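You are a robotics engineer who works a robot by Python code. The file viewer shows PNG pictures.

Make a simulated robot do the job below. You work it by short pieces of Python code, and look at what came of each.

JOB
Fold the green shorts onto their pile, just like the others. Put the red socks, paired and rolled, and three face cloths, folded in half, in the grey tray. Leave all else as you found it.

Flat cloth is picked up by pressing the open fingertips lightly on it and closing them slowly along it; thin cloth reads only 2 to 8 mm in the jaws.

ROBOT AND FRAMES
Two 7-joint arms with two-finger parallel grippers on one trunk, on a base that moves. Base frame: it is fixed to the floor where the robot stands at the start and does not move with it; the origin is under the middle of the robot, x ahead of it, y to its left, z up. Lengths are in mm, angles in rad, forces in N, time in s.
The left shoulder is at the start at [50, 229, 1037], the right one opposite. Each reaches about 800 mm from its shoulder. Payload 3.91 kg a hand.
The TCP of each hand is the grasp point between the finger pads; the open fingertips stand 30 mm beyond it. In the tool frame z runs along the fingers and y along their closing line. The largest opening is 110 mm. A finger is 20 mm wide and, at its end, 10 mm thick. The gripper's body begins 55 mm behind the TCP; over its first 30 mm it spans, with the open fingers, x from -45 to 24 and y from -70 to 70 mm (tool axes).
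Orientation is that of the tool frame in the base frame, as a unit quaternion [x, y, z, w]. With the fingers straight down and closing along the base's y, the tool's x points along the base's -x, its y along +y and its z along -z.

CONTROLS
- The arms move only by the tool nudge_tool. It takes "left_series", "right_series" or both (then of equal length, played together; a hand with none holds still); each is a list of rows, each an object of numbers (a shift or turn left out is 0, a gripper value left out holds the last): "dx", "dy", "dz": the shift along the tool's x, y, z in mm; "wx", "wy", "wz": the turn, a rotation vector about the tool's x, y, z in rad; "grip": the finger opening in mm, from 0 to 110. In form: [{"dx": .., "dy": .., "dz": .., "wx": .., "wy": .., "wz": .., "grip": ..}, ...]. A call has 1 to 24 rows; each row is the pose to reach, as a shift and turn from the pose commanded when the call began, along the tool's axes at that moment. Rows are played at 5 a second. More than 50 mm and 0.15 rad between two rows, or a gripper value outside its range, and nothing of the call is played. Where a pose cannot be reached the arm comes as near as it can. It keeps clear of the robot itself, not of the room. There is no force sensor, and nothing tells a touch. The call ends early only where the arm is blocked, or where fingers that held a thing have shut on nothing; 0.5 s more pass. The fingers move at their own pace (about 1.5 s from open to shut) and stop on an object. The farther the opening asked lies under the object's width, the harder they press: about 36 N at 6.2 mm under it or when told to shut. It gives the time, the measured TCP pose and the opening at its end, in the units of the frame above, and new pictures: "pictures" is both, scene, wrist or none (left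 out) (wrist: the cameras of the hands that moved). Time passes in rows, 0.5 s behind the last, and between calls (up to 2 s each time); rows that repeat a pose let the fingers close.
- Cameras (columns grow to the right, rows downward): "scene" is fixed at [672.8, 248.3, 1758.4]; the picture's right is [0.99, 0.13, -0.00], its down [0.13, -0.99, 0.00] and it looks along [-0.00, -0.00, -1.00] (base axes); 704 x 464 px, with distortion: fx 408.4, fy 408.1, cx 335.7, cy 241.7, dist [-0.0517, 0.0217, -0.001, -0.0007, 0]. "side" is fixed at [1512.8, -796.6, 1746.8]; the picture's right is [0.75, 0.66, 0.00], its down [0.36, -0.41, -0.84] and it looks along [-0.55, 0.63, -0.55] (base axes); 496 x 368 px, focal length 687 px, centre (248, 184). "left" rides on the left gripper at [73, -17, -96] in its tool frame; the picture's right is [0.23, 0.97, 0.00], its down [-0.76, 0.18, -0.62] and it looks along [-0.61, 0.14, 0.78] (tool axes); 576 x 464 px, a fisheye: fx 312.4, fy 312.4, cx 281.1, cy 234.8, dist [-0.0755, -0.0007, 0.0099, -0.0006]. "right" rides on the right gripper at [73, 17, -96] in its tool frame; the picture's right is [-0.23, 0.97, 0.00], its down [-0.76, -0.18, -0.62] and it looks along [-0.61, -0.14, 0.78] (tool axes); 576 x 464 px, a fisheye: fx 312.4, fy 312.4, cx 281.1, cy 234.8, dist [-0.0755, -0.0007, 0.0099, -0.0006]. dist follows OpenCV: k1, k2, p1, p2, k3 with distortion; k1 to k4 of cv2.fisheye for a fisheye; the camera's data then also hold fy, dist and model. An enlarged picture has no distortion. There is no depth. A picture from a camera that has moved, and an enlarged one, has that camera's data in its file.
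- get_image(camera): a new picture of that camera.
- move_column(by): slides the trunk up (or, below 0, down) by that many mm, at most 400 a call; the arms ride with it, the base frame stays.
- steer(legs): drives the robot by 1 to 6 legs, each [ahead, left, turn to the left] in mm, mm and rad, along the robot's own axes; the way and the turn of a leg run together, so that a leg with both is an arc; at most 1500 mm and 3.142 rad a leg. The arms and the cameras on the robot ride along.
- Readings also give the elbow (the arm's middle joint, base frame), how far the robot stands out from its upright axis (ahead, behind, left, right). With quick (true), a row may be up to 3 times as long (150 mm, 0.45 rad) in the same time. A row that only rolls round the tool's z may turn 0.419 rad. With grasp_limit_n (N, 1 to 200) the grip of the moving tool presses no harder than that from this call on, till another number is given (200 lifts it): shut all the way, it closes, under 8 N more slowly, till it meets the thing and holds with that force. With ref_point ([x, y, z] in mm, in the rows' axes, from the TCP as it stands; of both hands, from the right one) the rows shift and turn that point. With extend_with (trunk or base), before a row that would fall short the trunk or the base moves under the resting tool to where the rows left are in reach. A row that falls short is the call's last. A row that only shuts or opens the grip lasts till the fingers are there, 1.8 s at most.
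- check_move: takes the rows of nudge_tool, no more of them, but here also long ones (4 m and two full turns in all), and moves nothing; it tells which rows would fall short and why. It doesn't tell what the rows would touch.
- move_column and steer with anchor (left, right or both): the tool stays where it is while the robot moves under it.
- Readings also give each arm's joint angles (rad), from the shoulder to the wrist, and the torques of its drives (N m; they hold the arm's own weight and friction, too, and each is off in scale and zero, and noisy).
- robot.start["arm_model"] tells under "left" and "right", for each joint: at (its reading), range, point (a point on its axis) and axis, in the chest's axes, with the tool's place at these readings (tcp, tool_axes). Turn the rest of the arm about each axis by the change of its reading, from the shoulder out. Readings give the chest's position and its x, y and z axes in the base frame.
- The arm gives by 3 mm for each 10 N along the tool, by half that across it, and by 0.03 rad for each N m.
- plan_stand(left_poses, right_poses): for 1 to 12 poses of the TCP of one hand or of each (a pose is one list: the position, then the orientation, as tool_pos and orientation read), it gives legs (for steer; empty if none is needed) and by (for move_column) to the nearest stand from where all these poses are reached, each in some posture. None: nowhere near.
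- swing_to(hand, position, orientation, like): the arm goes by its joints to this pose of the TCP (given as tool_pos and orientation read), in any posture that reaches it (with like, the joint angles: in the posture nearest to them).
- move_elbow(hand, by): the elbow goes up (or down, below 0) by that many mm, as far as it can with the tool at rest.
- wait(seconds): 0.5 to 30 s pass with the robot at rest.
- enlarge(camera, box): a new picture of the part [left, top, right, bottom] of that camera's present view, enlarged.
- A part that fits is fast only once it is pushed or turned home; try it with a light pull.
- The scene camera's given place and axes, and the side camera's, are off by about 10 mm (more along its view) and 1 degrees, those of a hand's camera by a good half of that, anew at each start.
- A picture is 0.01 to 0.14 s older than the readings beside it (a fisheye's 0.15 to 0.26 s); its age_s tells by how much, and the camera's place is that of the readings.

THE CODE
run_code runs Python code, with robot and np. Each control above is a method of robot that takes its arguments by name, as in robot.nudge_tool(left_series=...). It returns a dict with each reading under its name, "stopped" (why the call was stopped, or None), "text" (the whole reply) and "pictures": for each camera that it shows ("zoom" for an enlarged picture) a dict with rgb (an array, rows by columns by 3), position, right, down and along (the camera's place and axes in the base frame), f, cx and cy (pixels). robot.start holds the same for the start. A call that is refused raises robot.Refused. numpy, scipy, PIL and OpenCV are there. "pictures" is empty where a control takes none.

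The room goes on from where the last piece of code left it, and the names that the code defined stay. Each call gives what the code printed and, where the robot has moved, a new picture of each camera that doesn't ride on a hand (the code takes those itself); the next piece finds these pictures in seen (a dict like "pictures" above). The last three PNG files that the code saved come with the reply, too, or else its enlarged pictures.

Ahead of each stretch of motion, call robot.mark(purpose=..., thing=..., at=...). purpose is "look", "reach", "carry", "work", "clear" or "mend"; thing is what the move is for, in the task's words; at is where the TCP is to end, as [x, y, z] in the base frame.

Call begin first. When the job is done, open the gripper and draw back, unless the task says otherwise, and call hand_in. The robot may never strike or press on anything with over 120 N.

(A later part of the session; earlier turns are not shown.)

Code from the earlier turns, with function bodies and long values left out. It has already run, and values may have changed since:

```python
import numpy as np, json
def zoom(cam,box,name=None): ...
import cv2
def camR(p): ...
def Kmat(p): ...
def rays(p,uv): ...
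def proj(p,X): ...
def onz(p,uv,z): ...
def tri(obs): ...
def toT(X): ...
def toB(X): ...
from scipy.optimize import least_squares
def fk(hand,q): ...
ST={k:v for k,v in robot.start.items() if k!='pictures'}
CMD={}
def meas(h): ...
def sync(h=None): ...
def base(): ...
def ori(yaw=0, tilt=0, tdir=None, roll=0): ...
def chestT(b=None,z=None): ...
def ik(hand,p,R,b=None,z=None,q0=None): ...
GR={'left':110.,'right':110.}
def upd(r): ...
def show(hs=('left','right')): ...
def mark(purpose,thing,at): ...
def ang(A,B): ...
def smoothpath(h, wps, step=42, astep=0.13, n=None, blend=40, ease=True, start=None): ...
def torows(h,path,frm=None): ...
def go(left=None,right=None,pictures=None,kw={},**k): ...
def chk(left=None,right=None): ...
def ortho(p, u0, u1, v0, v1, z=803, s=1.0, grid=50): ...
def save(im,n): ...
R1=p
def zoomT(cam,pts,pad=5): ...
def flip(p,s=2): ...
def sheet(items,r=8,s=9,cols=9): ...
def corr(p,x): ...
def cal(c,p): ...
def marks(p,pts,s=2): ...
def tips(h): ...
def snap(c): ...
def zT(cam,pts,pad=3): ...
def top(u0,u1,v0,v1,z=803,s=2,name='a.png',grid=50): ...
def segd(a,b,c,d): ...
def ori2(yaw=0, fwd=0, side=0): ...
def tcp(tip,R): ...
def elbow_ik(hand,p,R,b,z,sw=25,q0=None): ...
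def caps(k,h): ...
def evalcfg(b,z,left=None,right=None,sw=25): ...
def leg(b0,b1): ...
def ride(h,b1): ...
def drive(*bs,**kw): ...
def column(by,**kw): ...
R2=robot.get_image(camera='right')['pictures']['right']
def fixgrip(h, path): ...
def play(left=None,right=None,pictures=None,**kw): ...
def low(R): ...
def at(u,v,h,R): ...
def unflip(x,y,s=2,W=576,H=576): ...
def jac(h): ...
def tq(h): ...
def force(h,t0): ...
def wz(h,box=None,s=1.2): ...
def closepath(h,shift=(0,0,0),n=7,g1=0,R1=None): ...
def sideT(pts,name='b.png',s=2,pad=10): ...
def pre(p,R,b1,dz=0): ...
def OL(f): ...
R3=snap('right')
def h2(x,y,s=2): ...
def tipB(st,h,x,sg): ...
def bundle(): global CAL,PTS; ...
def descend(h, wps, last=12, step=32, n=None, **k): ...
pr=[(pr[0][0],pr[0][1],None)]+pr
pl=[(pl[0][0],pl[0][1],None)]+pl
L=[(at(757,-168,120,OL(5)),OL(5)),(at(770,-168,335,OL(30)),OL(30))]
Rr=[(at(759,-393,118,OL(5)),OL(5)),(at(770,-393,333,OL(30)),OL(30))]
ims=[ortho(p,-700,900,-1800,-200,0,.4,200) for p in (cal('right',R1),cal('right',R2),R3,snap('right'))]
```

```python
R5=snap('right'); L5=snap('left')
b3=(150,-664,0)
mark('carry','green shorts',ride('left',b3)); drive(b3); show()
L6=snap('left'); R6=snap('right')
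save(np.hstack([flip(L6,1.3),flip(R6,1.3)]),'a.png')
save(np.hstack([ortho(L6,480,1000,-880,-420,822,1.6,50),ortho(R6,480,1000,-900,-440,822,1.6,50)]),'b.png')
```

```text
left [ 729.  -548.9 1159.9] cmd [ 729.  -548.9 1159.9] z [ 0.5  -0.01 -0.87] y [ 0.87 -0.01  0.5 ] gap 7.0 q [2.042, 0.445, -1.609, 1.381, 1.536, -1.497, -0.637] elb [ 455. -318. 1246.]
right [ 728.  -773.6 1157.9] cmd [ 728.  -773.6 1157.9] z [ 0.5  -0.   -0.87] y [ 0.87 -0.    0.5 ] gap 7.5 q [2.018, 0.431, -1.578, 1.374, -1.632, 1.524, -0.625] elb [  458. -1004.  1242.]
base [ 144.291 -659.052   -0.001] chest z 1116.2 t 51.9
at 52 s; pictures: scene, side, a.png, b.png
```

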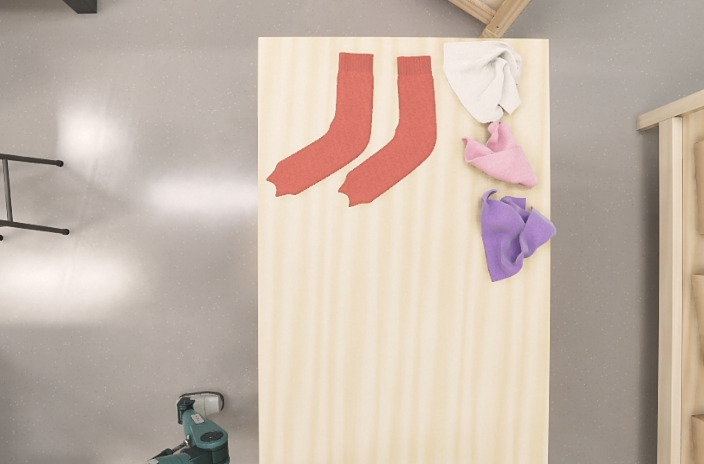

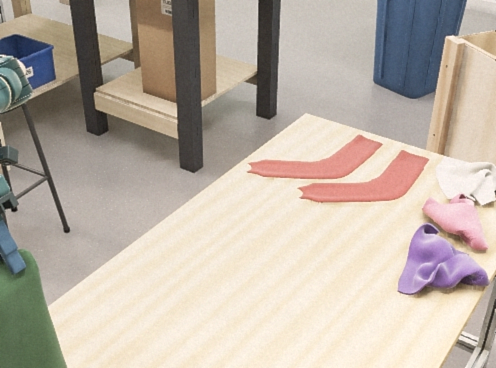

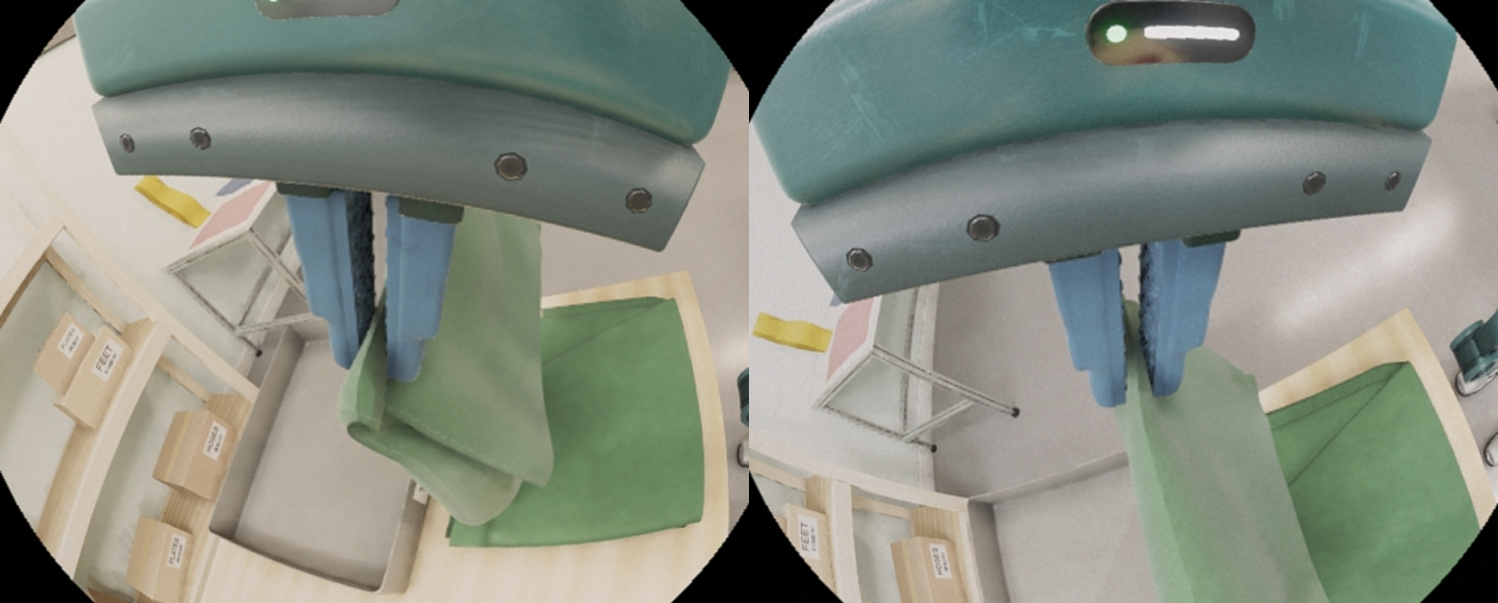

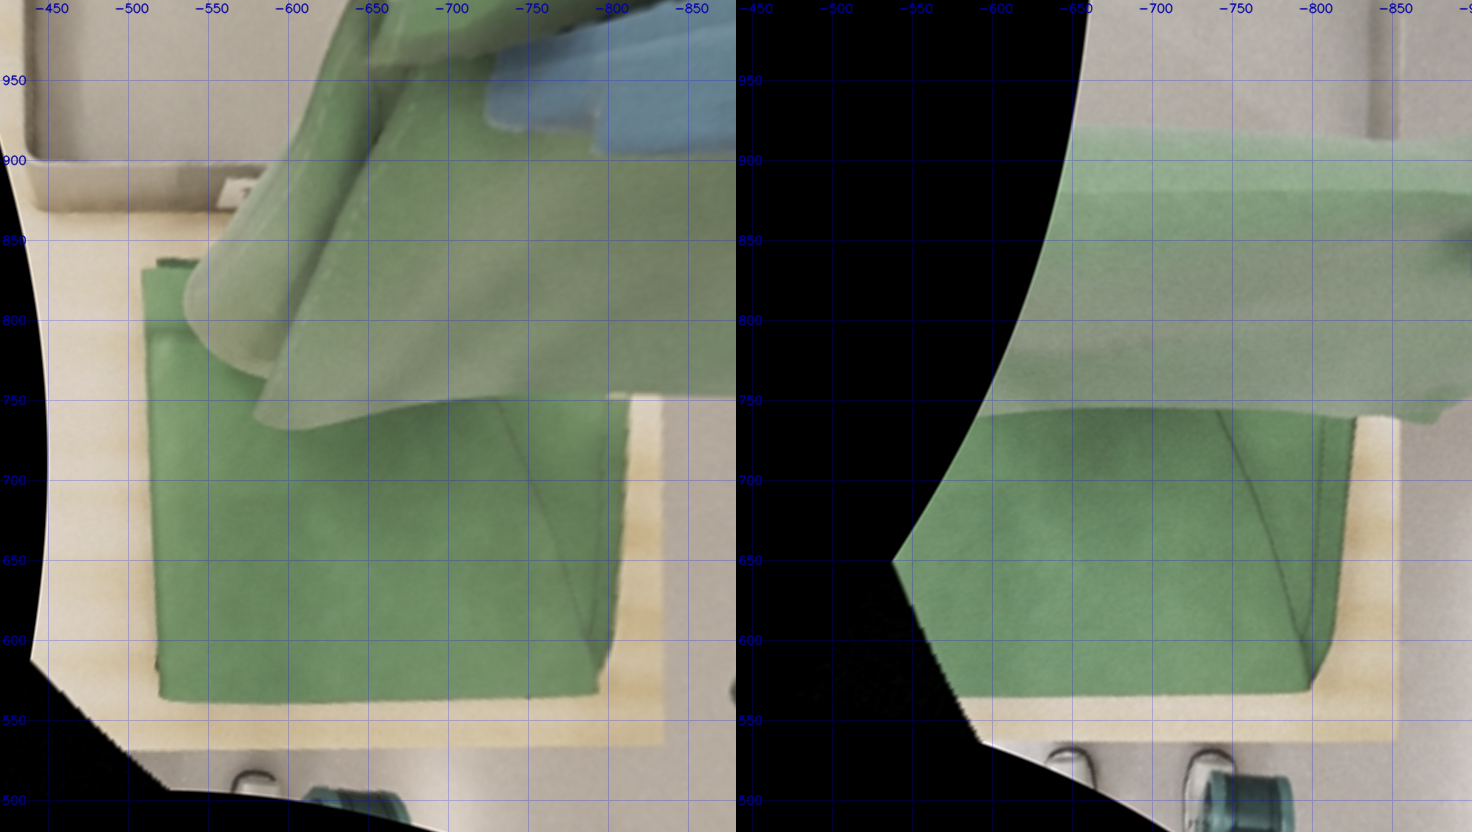

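```python
def both(u,z,f,vl=-549,vr=-774): return (tcp((u,vl,z+1),OL(f)),OL(f)),(tcp((u,vr,z-1),OL(f)),OL(f))
W=[both(862,1122,38),both(845,1070,40),both(805,1000,42),both(755,962,44)]
r=chk(left=[w[0] for w in W]+[both(587,846,50)[0]],right=[w[1] for w in W]+[both(587,846,50)[1]])
if 'every row is in reach' in r['text']:
    mark('carry','green shorts',W[-1][0][0])
    go(left=[w[0] for w in W],right=[w[1] for w in W],step=22,blend=25); show()
    L7=snap('left'); R7=snap('right')
    save(np.hstack([flip(L7,1.3),flip(R7,1.3)]),'a.png')
    save(flip(zT('left',[(700,-500,822),(900,-500,822),(900,-700,822),(700,-700,822)])),'b.png')
```

```text
every row is in reach
left [ 733.6 -549.2  984.9] cmd [ 734.2 -549.   984.6] z [ 0.69  0.   -0.72] y [ 0.72 -0.    0.69] gap 7.0 q [1.785, 0.56, -1.827, 1.756, 0.965, -1.168, -0.185] elb [ 467. -285. 1170.]
right [ 734.1 -774.5  982.6] cmd [ 734.2 -774.   982.6] z [ 0.69  0.   -0.72] y [ 0.72 -0.    0.69] gap 7.5 q [1.738, 0.559, -1.777, 1.751, -2.21, 1.19, -0.194] elb [  467. -1040.  1159.]
base [ 144.168 -659.239   -0.001] chest z 1116.8 t 56.5
at 57 s; pictures: scene, side, a.png, b.png
```

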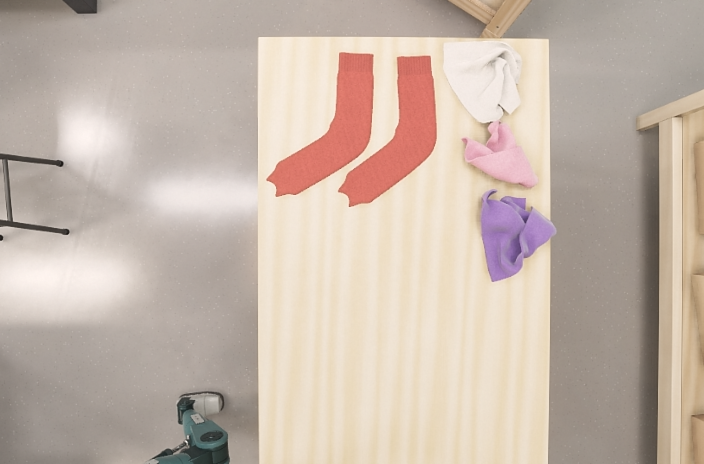

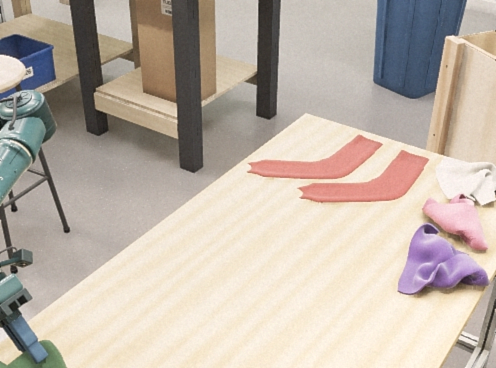

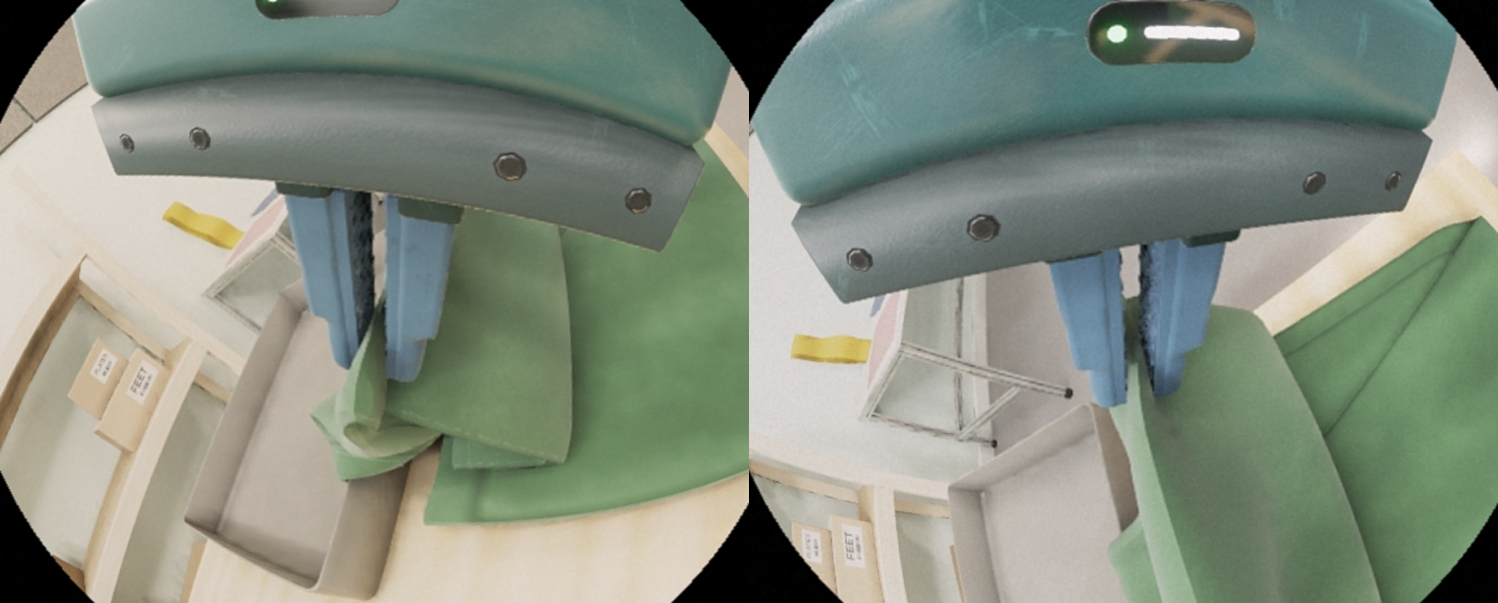

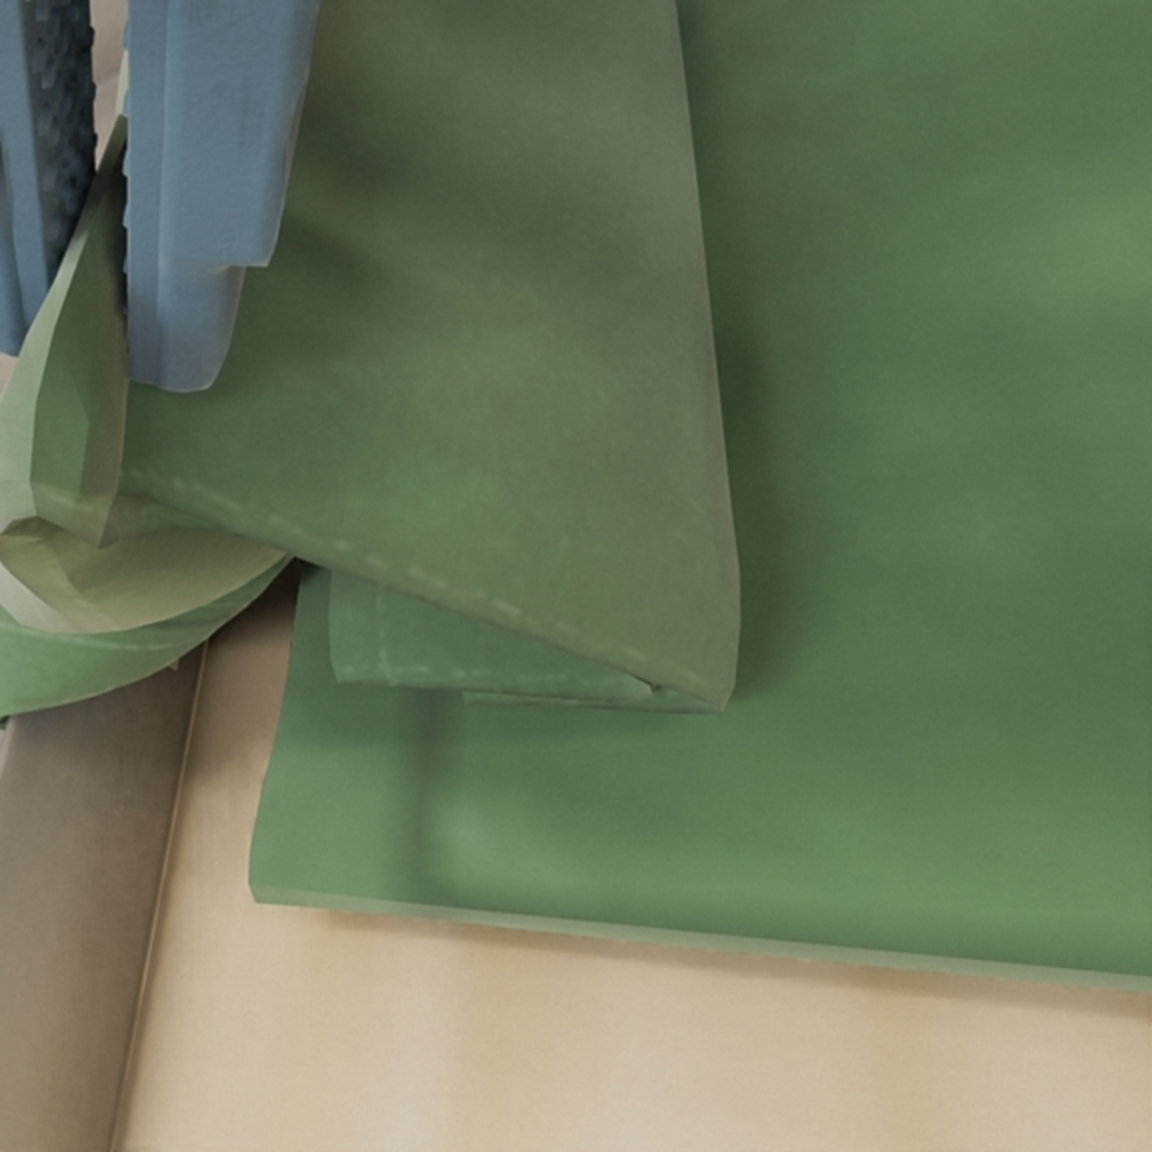

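```python
W=[both(665,930,46),both(608,885,48),both(588,851,50)]
mark('carry','green shorts',W[-1][0][0])
go(left=[w[0] for w in W],right=[w[1] for w in W],step=20,blend=20); show()
L8=snap('left'); R8=snap('right')
save(np.hstack([flip(L8,1.3),flip(R8,1.3)]),'a.png')
save(flip(zT('left',[(560,-500,822),(880,-500,822),(880,-600,822),(560,-600,822)])),'b.png')
```

```text
left [ 564.3 -549.5  872.2] cmd [ 565.  -549.   871.3] z [ 0.76 -0.   -0.64] y [0.64 0.   0.76] gap 7.0 q [1.555, 0.607, -2.056, 2.332, 0.363, -1.515, 0.401] elb [ 463. -272. 1102.]
right [ 564.7 -773.9  869.7] cmd [ 565.  -774.   869.3] z [ 0.77  0.   -0.64] y [ 0.64 -0.    0.77] gap 7.5 q [1.511, 0.609, -2.023, 2.323, -2.805, 1.527, 0.374] elb [  460. -1055.  1091.]
base [ 144.168 -659.239   -0.001] chest z 1115.3 t 59.7
at 60 s; pictures: scene, side, a.png, b.png
```

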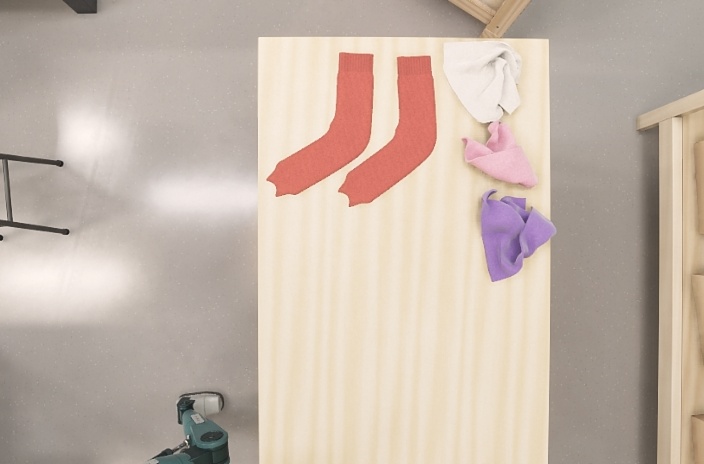

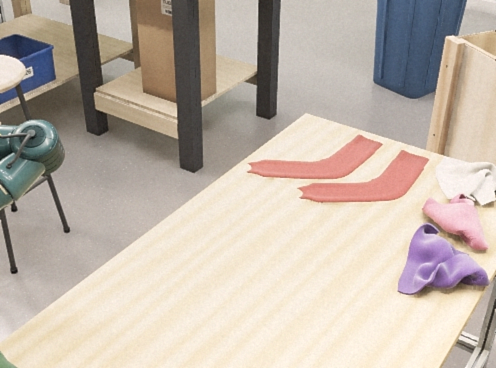

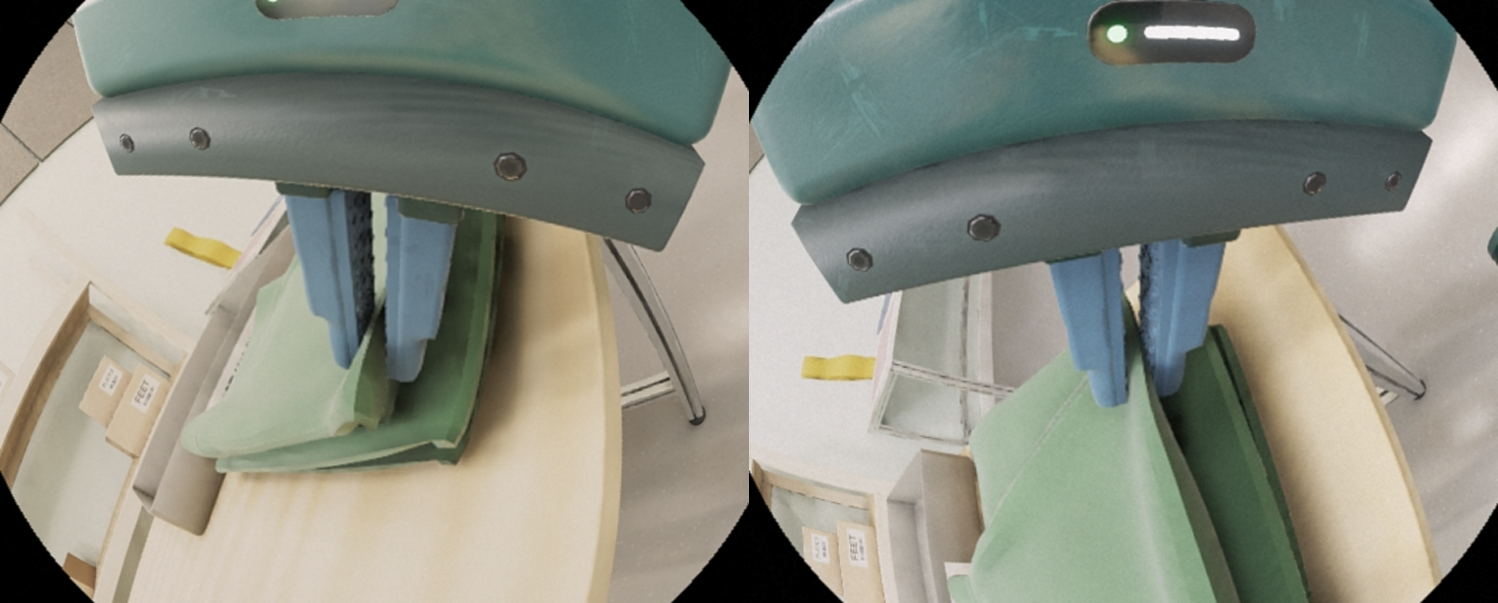

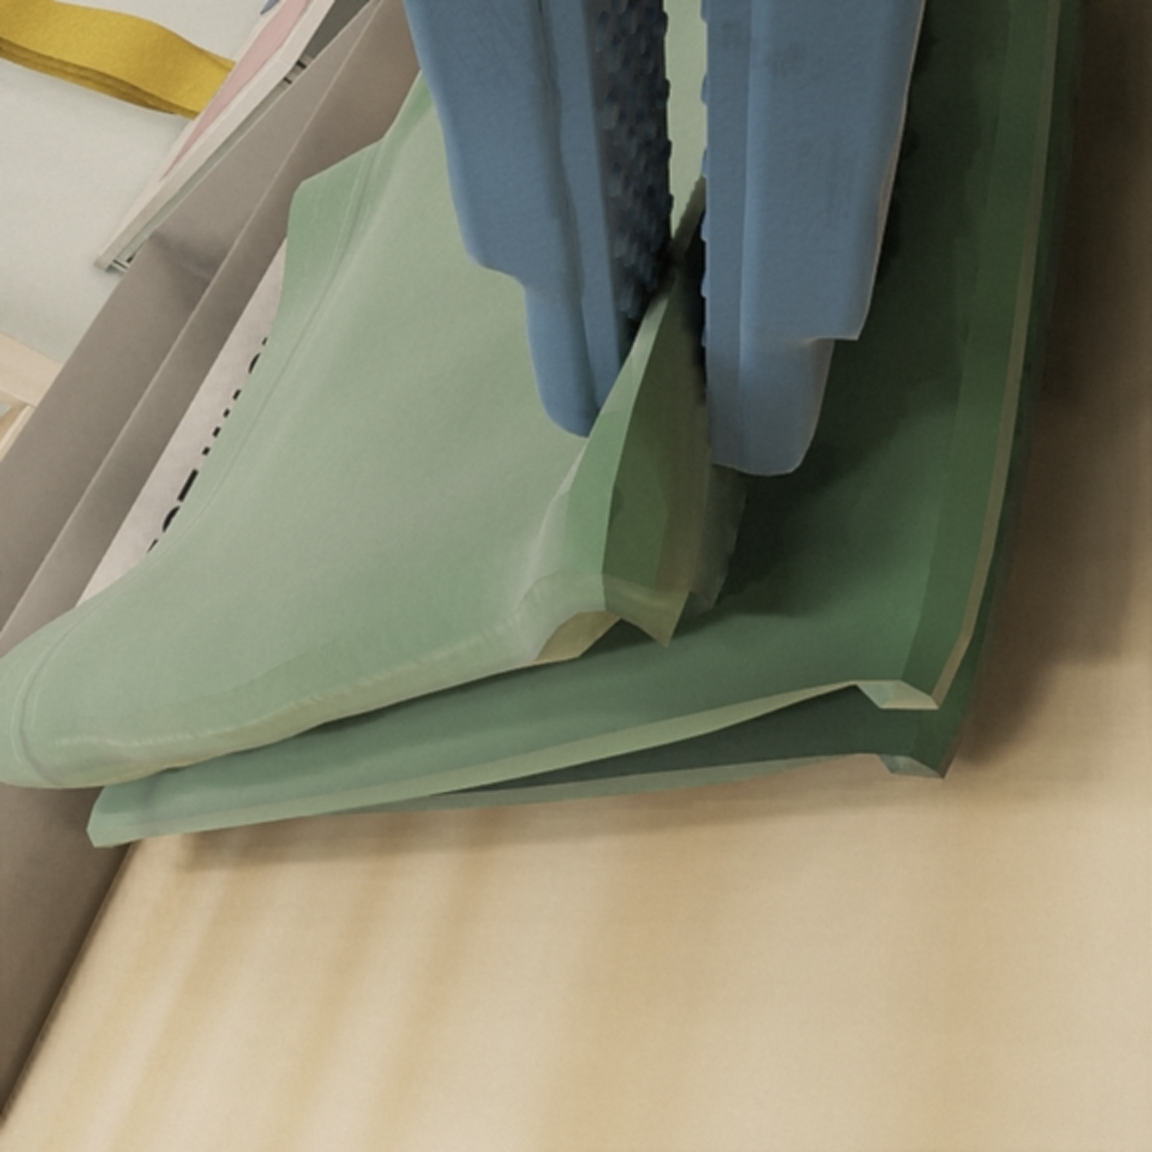

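```python
def uf(x,y,s=1.3,W=576,H=464,off=0): return (W-1-((x-off+.5)/s-.5),H-1-((y+.5)/s-.5))
for n,o in [('foldL',[(L6,uf(701,521)),(L8,uf(456,446))]),('waistL',[(L6,uf(449,546)),(L7,uf(425,523)),(L8,uf(217,471))]),('foldR',[(R6,uf(1409,362,off=749)),(R7,uf(1481,217,off=749)),(R8,uf(1217,326,off=749))]),
  ('tray farL rim',[(L6,uf(210,529)),(L7,uf(186,519))]),('tray nearL rim',[(L6,uf(378,590)),(L7,uf(313,591))]),('tray farR rim',[(R6,uf(968,499,off=749)),(R7,uf(949,484,off=749))]),('tray nearR rim',[(R7,uf(1092,404,off=749)),(L7,uf(296,283))])]:
    X,e=tri(o); print(n,toT(X).round(1),e)
save(np.hstack([ortho(L8,500,900,-700,-460,826,2,25),ortho(R8,500,900,-880,-640,826,2,25)]),'b.png')
```

```text
foldL [ 565.1 -518.7  830.6] [0.3, 0.3]
waistL [ 829.8 -509.   827.2] [1.4, 1.3, 0.5]
foldR [ 567.2 -796.7  814.6] [1.4, 3.2, 4.5]
tray farL rim [1174.9 -441.2  860.5] [0.3, 0.3]
tray nearL rim [ 875.5 -442.8  866.3] [1.2, 1.2]
tray farR rim [1178.7 -843.7  859.7] [1.2, 1.2]
tray nearR rim [ 867.6 -734.4  930. ] [83.0, 83.0]
at 60 s; pictures: b.png
```

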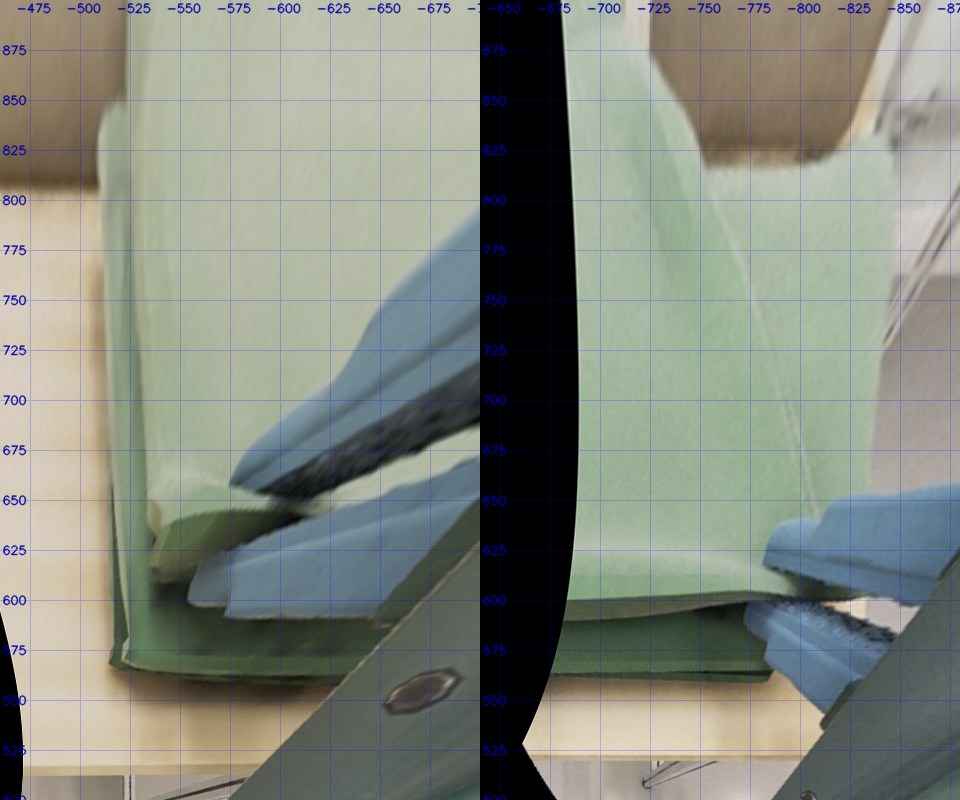

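```python
W=[both(576,848,50)]
mark('carry','green shorts',W[-1][0][0])
pl=smoothpath('left',[W[0][0]],n=2); pr=smoothpath('right',[W[0][1]],n=2)
play(left=pl,right=pr)
W=[both(572,851,50),both(556,860,46),both(548,885,36),both(600,1040,15)]
mark('clear','green shorts',W[-1][0][0])
pl=[(W[0][0][0],W[0][0][1],24.),(W[0][0][0],W[0][0][1],None)]; pr=[(W[0][1][0],W[0][1][1],24.),(W[0][1][0],W[0][1][1],None)]
pl+=smoothpath('left',[w[0] for w in W[1:]],step=28,blend=10,start=W[0][0]+(24.,),n=9); pr+=smoothpath('right',[w[1] for w in W[1:]],step=28,blend=10,start=W[0][1]+(24.,),n=9)
play(left=pl,right=pr); show()
L9=snap('left'); R9=snap('right')
save(np.hstack([flip(L9,1.3),flip(R9,1.3)]),'a.png')
save(np.hstack([ortho(L9,500,900,-860,-460,836,1.8,50),ortho(R9,500,900,-880,-600,836,1.8,50)]),'b.png')
```

```text
left [ 591.9 -549.  1070.9] cmd [ 592.2 -549.  1070. ] z [ 0.26  0.   -0.97] y [ 0.97 -0.    0.26] gap 24.2 q [1.943, 0.627, -1.564, 1.894, 1.681, -1.611, -0.298] elb [ 443. -268. 1213.]
right [ 591.8 -774.3 1067.9] cmd [ 592.2 -774.  1068. ] z [ 0.26  0.   -0.97] y [0.97 0.   0.26] gap 24.5 q [1.897, 0.62, -1.518, 1.895, -1.492, 1.634, -0.297] elb [  446. -1055.  1203.]
base [ 144.168 -659.239   -0.001] chest z 1117.1 t 63.4
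at 63 s; pictures: scene, side, a.png, b.png
```

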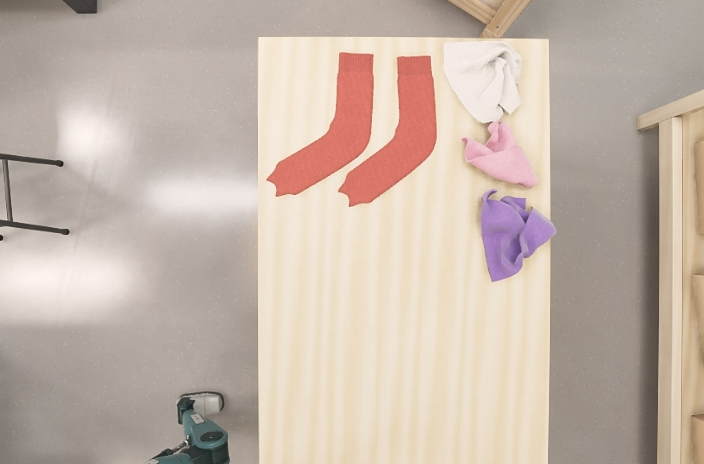

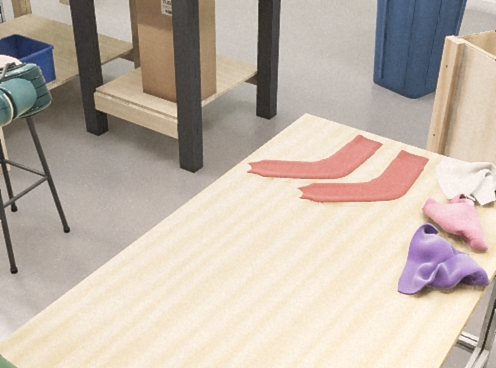

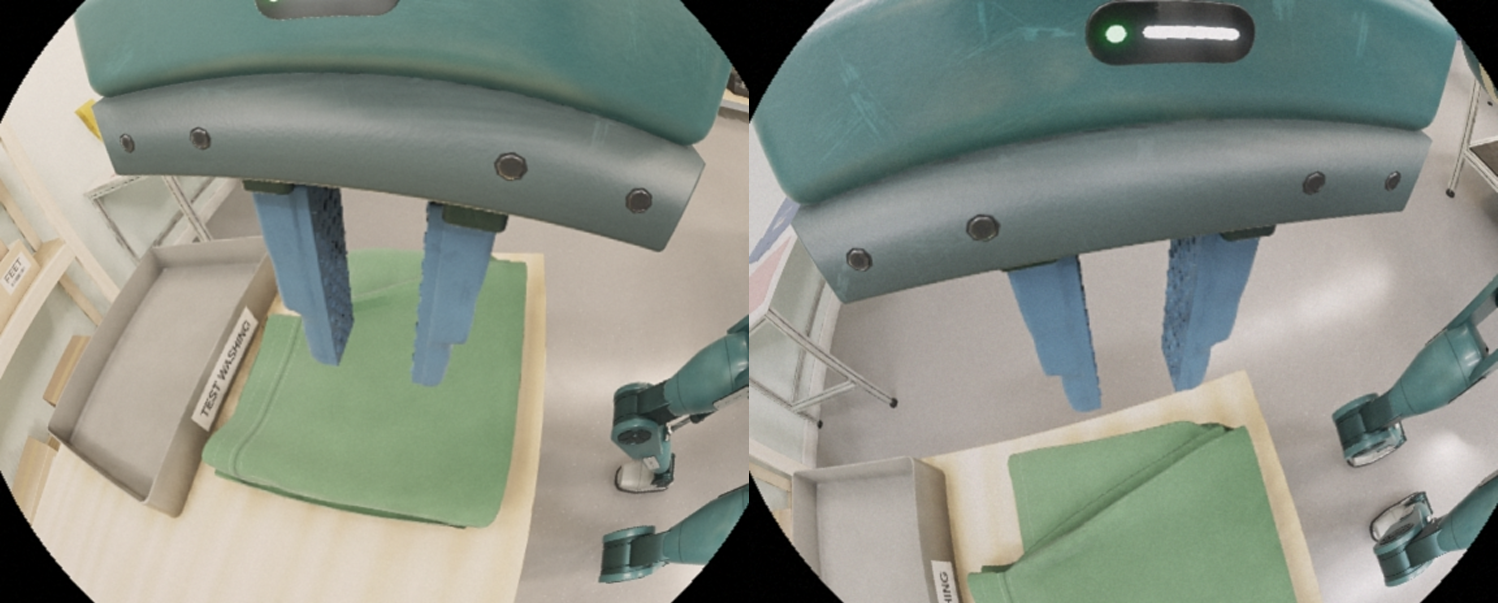

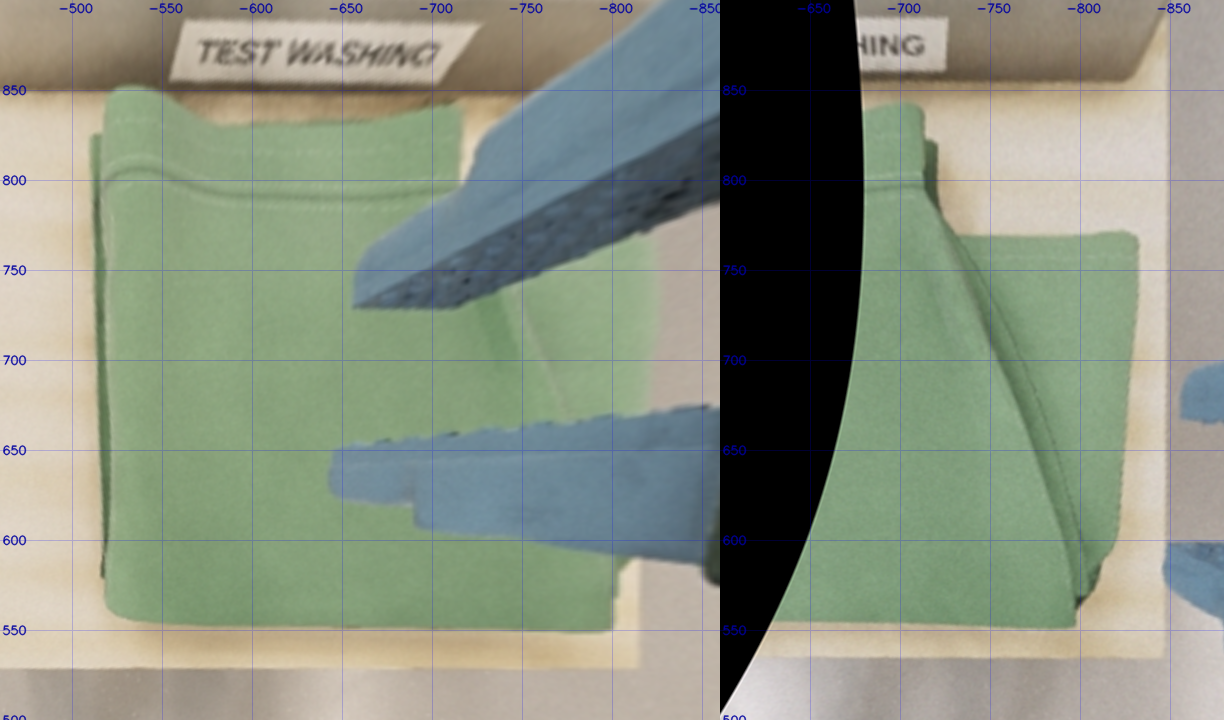

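```python
pS=top(520,960,230,640,803,2.4,'a.png')
def socks(p,u0=520,u1=960,v0=230,v1=640,s=2):
    im=ortho(p,u0,u1,v0,v1,803,s,0).astype(int)
    m=((im[...,0]-im[...,1]>55)&(im[...,0]-im[...,2]>60)).astype(np.uint8)
    m=cv2.morphologyEx(m,cv2.MORPH_OPEN,np.ones((3,3),np.uint8))
    cs=[c[:,0] for c in cv2.findContours(m,cv2.RETR_EXTERNAL,cv2.CHAIN_APPROX_NONE)[0] if cv2.contourArea(c)>2000]
    return sorted([np.c_[u1-(c[:,1]+.5)/s,v1-(c[:,0]+.5)/s] for c in cs],key=lambda c:c[:,0].mean())
SK=socks(pS)
from scipy.spatial import cKDTree
def icp(A,B):
    t=cKDTree(B); ca=A.mean(0); x=np.r_[B.mean(0)-ca,0]
    T=lambda x,P:(np.array(P)-ca)@np.array([[np.cos(x[2]),np.sin(x[2])],[-np.sin(x[2]),np.cos(x[2])]])+ca+x[:2]
    s=least_squares(lambda x:t.query(T(x,A))[0],x,x_scale=[1,1,.01],diff_step=None); return s.x,np.abs(s.fun).mean(),lambda P:T(s.x,P)
x,e,T21=icp(SK[1],SK[0]); print(x,np.degrees(x[2]),e)
p=zT('scene',[(950,50,810),(1230,660,810)]); save(ortho(p,930,1240,40,670,815,2.4,50),'b.png')
sideT([(950,650,800),(1220,200,800),(1050,60,800)],'c.png',2.4);
```

```text
[-153.775   11.803   -0.104] -5.965001896032954 0.25048421308776897
at 63 s; pictures: a.png, b.png, c.png
```

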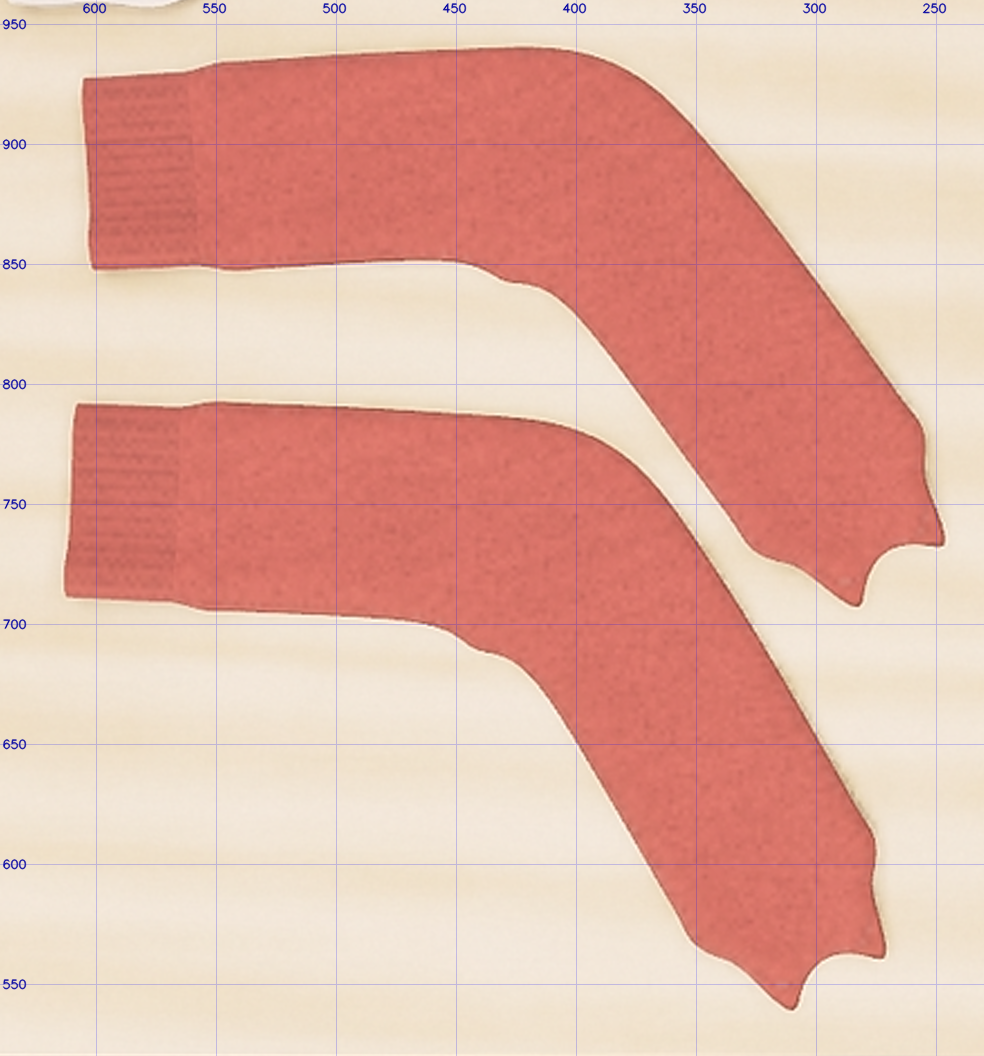

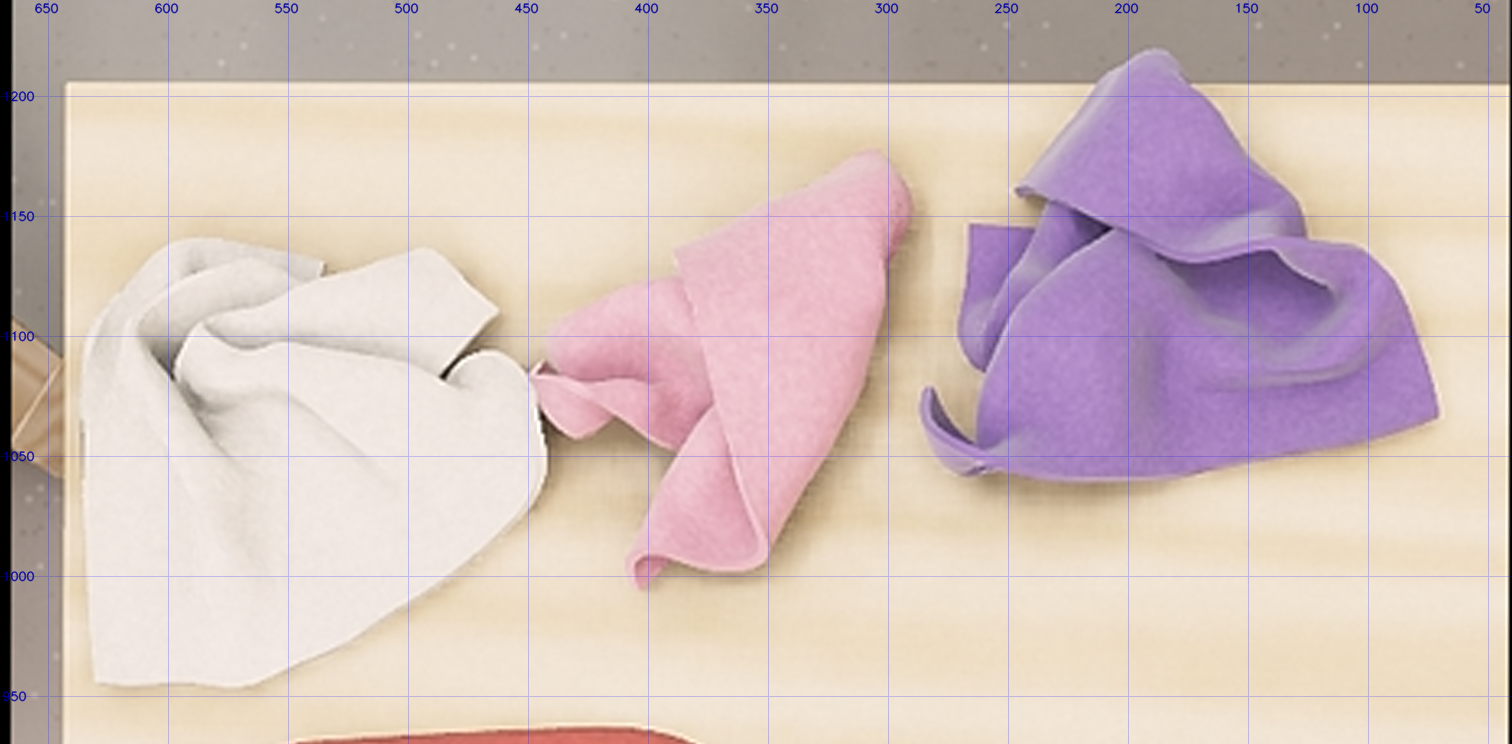

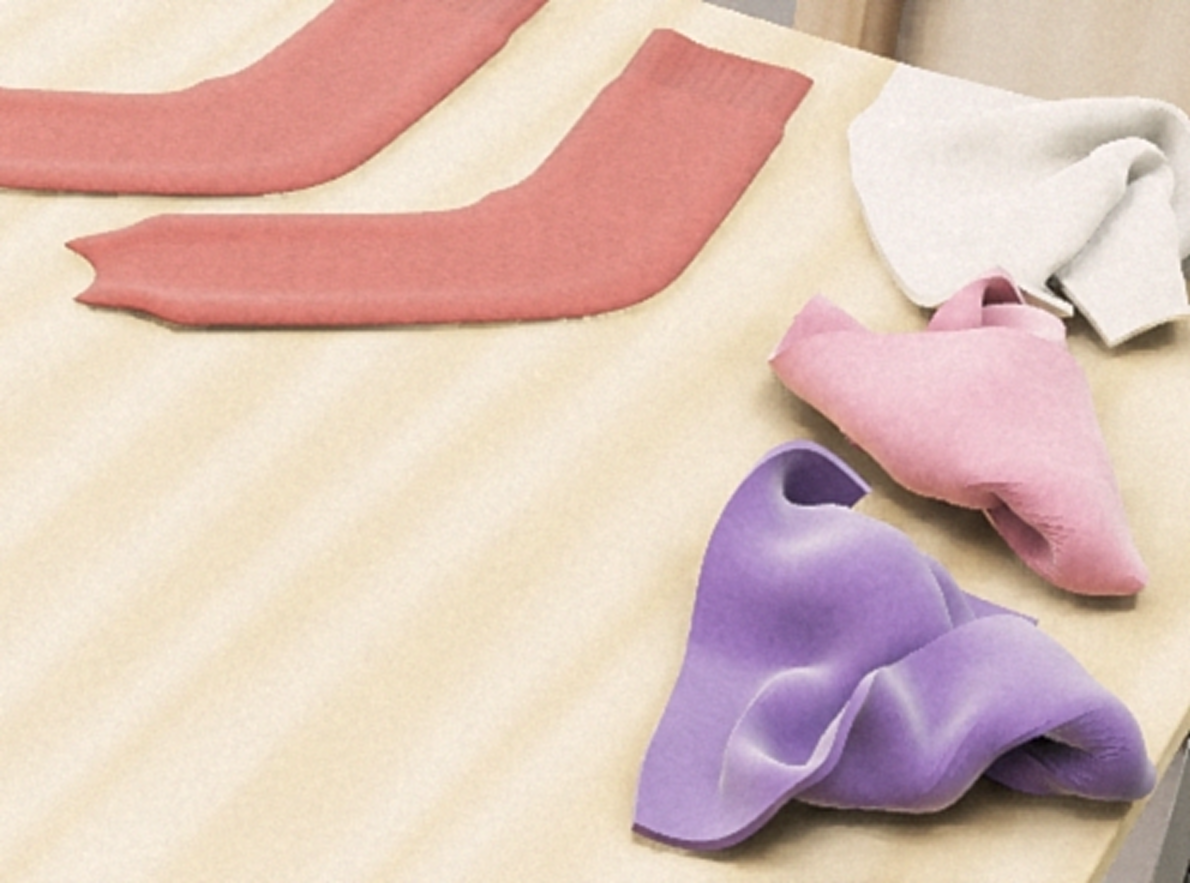

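```python
def fkT(h,q,b=None,z=None):
    c,Rc=chestT(b,z); p,R,pts=fk(h,q); return c+Rc@p,Rc@R,pts@Rc.T+c
for h in GR:
    p,R,_=fkT(h,ST[h+'_joint angles']); print(h,p-meas(h)[0],ang(R,meas(h)[1]))
def straight(tip,az,pitch,b,z,q0=(1.5,1.0,-1.6,1.8),free=None):
    a=np.array([np.cos(np.radians(az))*np.cos(np.radians(pitch)),np.sin(np.radians(az))*np.cos(np.radians(pitch)),-np.sin(np.radians(pitch))])
    def f(x):
        p,R,_=fkT('left',np.r_[x,0,0,0],b,z); return np.r_[p+30*R[:,2]-tip,150*(R[:,2]-a)]
    s=least_squares(f,q0); p,R,pts=fkT('left',np.r_[s.x,2.8,0,2.95],b,z)
    roll=np.degrees(np.arctan2(R[:,0]@np.cross(R[:,2],[0,0,1]),R[2,0]))
    return s.x,p+30*R[:,2],R,pts[3],roll
for b in[(200,235,0),(200,200,0),(230,300,0),(230,330,-.2),(230,400,-.4)]:
  for tip,pitch in[((725,262,905),15),((725,262,1080),15)]:
    q,t,R,E,roll=straight(np.array(tip),-53,pitch,b,1117); print(b,q.round(2),t.round(),R[:,2].round(2),'elbow',E.round(),'x',R[:,0].round(2),'roll',round(roll))
```

```text
left [-0.17  -0.249 -0.384] 0.0018700545354347802
right [ 0.194 -0.44  -0.174] 0.002489011045161333
(200, 235, 0) [ 1.15  0.86 -1.57  1.84] [728. 265. 904.] [ 0.51 -0.83 -0.23] elbow [ 448.  686. 1028.] x [0.86 0.48 0.17] roll -80
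(200, 235, 0) [ 2.12  0.82 -2.15  1.98] [ 728.  265. 1082.] [ 0.51 -0.81 -0.28] elbow [ 447.  679. 1224.] x [0.69 0.19 0.69] roll -44
(200, 200, 0) [ 1.15  0.95 -1.57  1.88] [726. 264. 904.] [ 0.54 -0.8  -0.24] elbow [ 429.  670. 1037.] x [0.84 0.51 0.18] roll -79
(200, 200, 0) [ 2.14  0.92 -2.19  2.03] [ 726.  264. 1081.] [ 0.55 -0.79 -0.27] elbow [ 425.  666. 1216.] x [0.69 0.25 0.68] roll -45
(230, 300, 0) [ 1.07  0.73 -1.52  1.82] [732. 268. 902.] [ 0.42 -0.89 -0.17] elbow [ 495.  721. 1001.] x [0.91 0.41 0.1 ] roll -84
(230, 300, 0) [ 2.16  0.65 -2.15  1.97] [ 732.  267. 1084.] [ 0.41 -0.85 -0.33] elbow [ 500.  702. 1251.] x [0.67 0.03 0.74] roll -38
(230, 330, -0.2) [ 0.77  0.89 -1.22  1.92] [733. 270. 899.] [ 0.38 -0.92 -0.12] elbow [518. 738. 970.] x [ 0.92  0.39 -0.02] roll -91
(230, 330, -0.2) [ 2.38  0.76 -2.37  2.06] [ 734.  269. 1087.] [ 0.35 -0.86 -0.38] elbow [ 534.  710. 1276.] x [ 0.64 -0.07  0.76] roll -35
(230, 400, -0.4) [ 0.36  0.8  -0.81  1.92] [734. 270. 894.] [ 0.36 -0.93 -0.  ] elbow [533. 750. 909.] x [ 0.91  0.35 -0.24] roll -104
(230, 400, -0.4) [ 2.63  0.62 -2.61  2.07] [ 736.  268. 1092.] [ 0.3  -0.82 -0.49] elbow [ 563.  695. 1333.] x [ 0.49 -0.3   0.82] roll -21
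at 63 s; pictures: none, as the robot has not moved
```

```python
b4=(245,280,.15)
gL=np.array([889,545.]); gR=np.array([786,313.]); tL,tR=T21([gL,gR]); print(tL,tR)
RL=ori(2,25); RR=ori(-52.6); RL2=ori(-4,25); RR2=ori(-58.6)
evalcfg(b4,1117,(at(*gL,0,RL),RL),(at(*gR,0,RR),RR)); evalcfg(b4,1117,(at(*tL,5,RL2),RL2),(at(*tR,5,RR2),RR2))
for tip in[(600,315,930),(640,320,930),(680,300,930),(700,280,1080)]:
    q,t,R,E,roll=straight(np.array(tip),-65,12,b4,1117); print(q.round(2),t.round(),R[:,2].round(2),'elbow',E.round(),'roll',round(roll))
mark('reach','red socks',ride('left',b4))
drive((215,-200,0),b4); show()
```

```text
[747.491 552.136] [620.939 332.096]
(245, 280, 0.15) 1117 l: L549 e0 body238 q[ 1.6  0.4 -2.1  1.   1.6 -0.8  0.7] r: L531 e0 body208 q[ 1.6  0.2 -2.   1.2 -1.3  1.2 -1.1] arms 83
(245, 280, 0.15) 1117 l: L412 e0 body250 q[ 1.8  0.7 -2.2  1.8  1.2 -0.8  1. ] r: L409 e0 body131 q[ 1.7  0.2 -2.1  1.8 -1.5  1.1 -0.4] arms 83
[ 1.13  0.98 -1.66  2.25] [601. 317. 929.] [ 0.37 -0.91 -0.18] elbow [ 392.  782. 1034.] roll -87
[ 1.22  0.92 -1.69  2.16] [640. 320. 930.] [ 0.41 -0.89 -0.2 ] elbow [ 413.  774. 1044.] roll -83
[ 1.27  0.79 -1.7   2.02] [680. 300. 930.] [ 0.42 -0.89 -0.21] elbow [ 448.  751. 1045.] roll -79
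[ 1.88  0.71 -1.89  2.05] [ 700.  280. 1080.] [ 0.41 -0.89 -0.21] elbow [ 468.  734. 1185.] roll -51
left [ 669.3  450.8 1070. ] cmd [ 669.3  450.8 1070. ] z [ 0.25  0.04 -0.97] y [0.96 0.15 0.26] gap 24.2 q [1.941, 0.628, -1.564, 1.897, 1.679, -1.609, -0.297] elb [ 479.  705. 1212.]
right [ 704.1  228.7 1068.3] cmd [ 704.1  228.7 1068.3] z [ 0.26  0.05 -0.96] y [0.95 0.15 0.26] gap 24.5 q [1.899, 0.62, -1.518, 1.897, -1.492, 1.634, -0.295] elb [ 604.  -72. 1203.]
base [247.332 270.689   0.147] chest z 1117.2 t 72.3
at 72 s; pictures: scene, side
```

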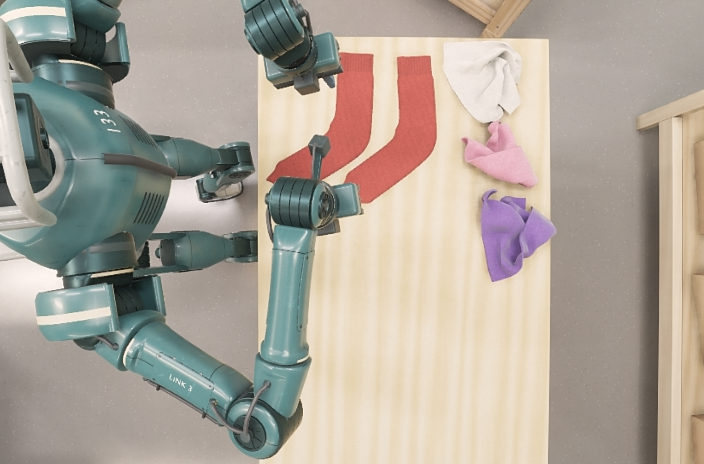

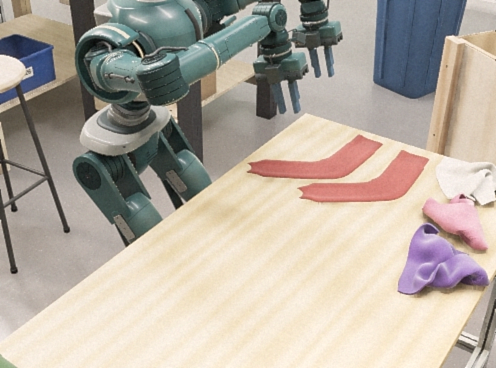

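```python
L=[(at(*gL,50,RL),RL,46)]; Rr=[(at(*gR,50,RR),RR,46)]
mark('reach','red socks',L[-1][0]); go(left=L,right=Rr,astep=.145); show()
def over(p,u0,u1,v0,v1,cs,z=803,s=3,grid=25):
    im=ortho(p,u0,u1,v0,v1,z,s,grid)
    for c in cs:
        for u,v in c[::6]: cv2.circle(im,(int((v1-v)*s),int((u1-u)*s)),1,(0,0,0),-1)
    return im
save(np.hstack([over(snap('left'),780,1000,420,650,SK),over(snap('right'),660,880,210,440,SK)]),'a.png')
```

```text
left [876.5 545.2 880.7] cmd [876.3 544.6 880.5] z [ 0.43  0.01 -0.9 ] y [-0.04  1.   -0.  ] gap 46.2 q [1.504, 0.466, -1.667, 1.119, 1.323, -1.061, 0.623] elb [ 526.  668. 1094.]
right [785.6 313.3 878.9] cmd [786.  313.  879.5] z [ 0.  0. -1.] y [0.8 0.6 0. ] gap 46.5 q [1.531, 0.223, -1.66, 1.21, -1.573, 1.461, -1.077] elb [ 642.   50. 1101.]
base [247.257 270.899   0.147] chest z 1114.8 t 75.2
at 75 s; pictures: scene, side, a.png
```

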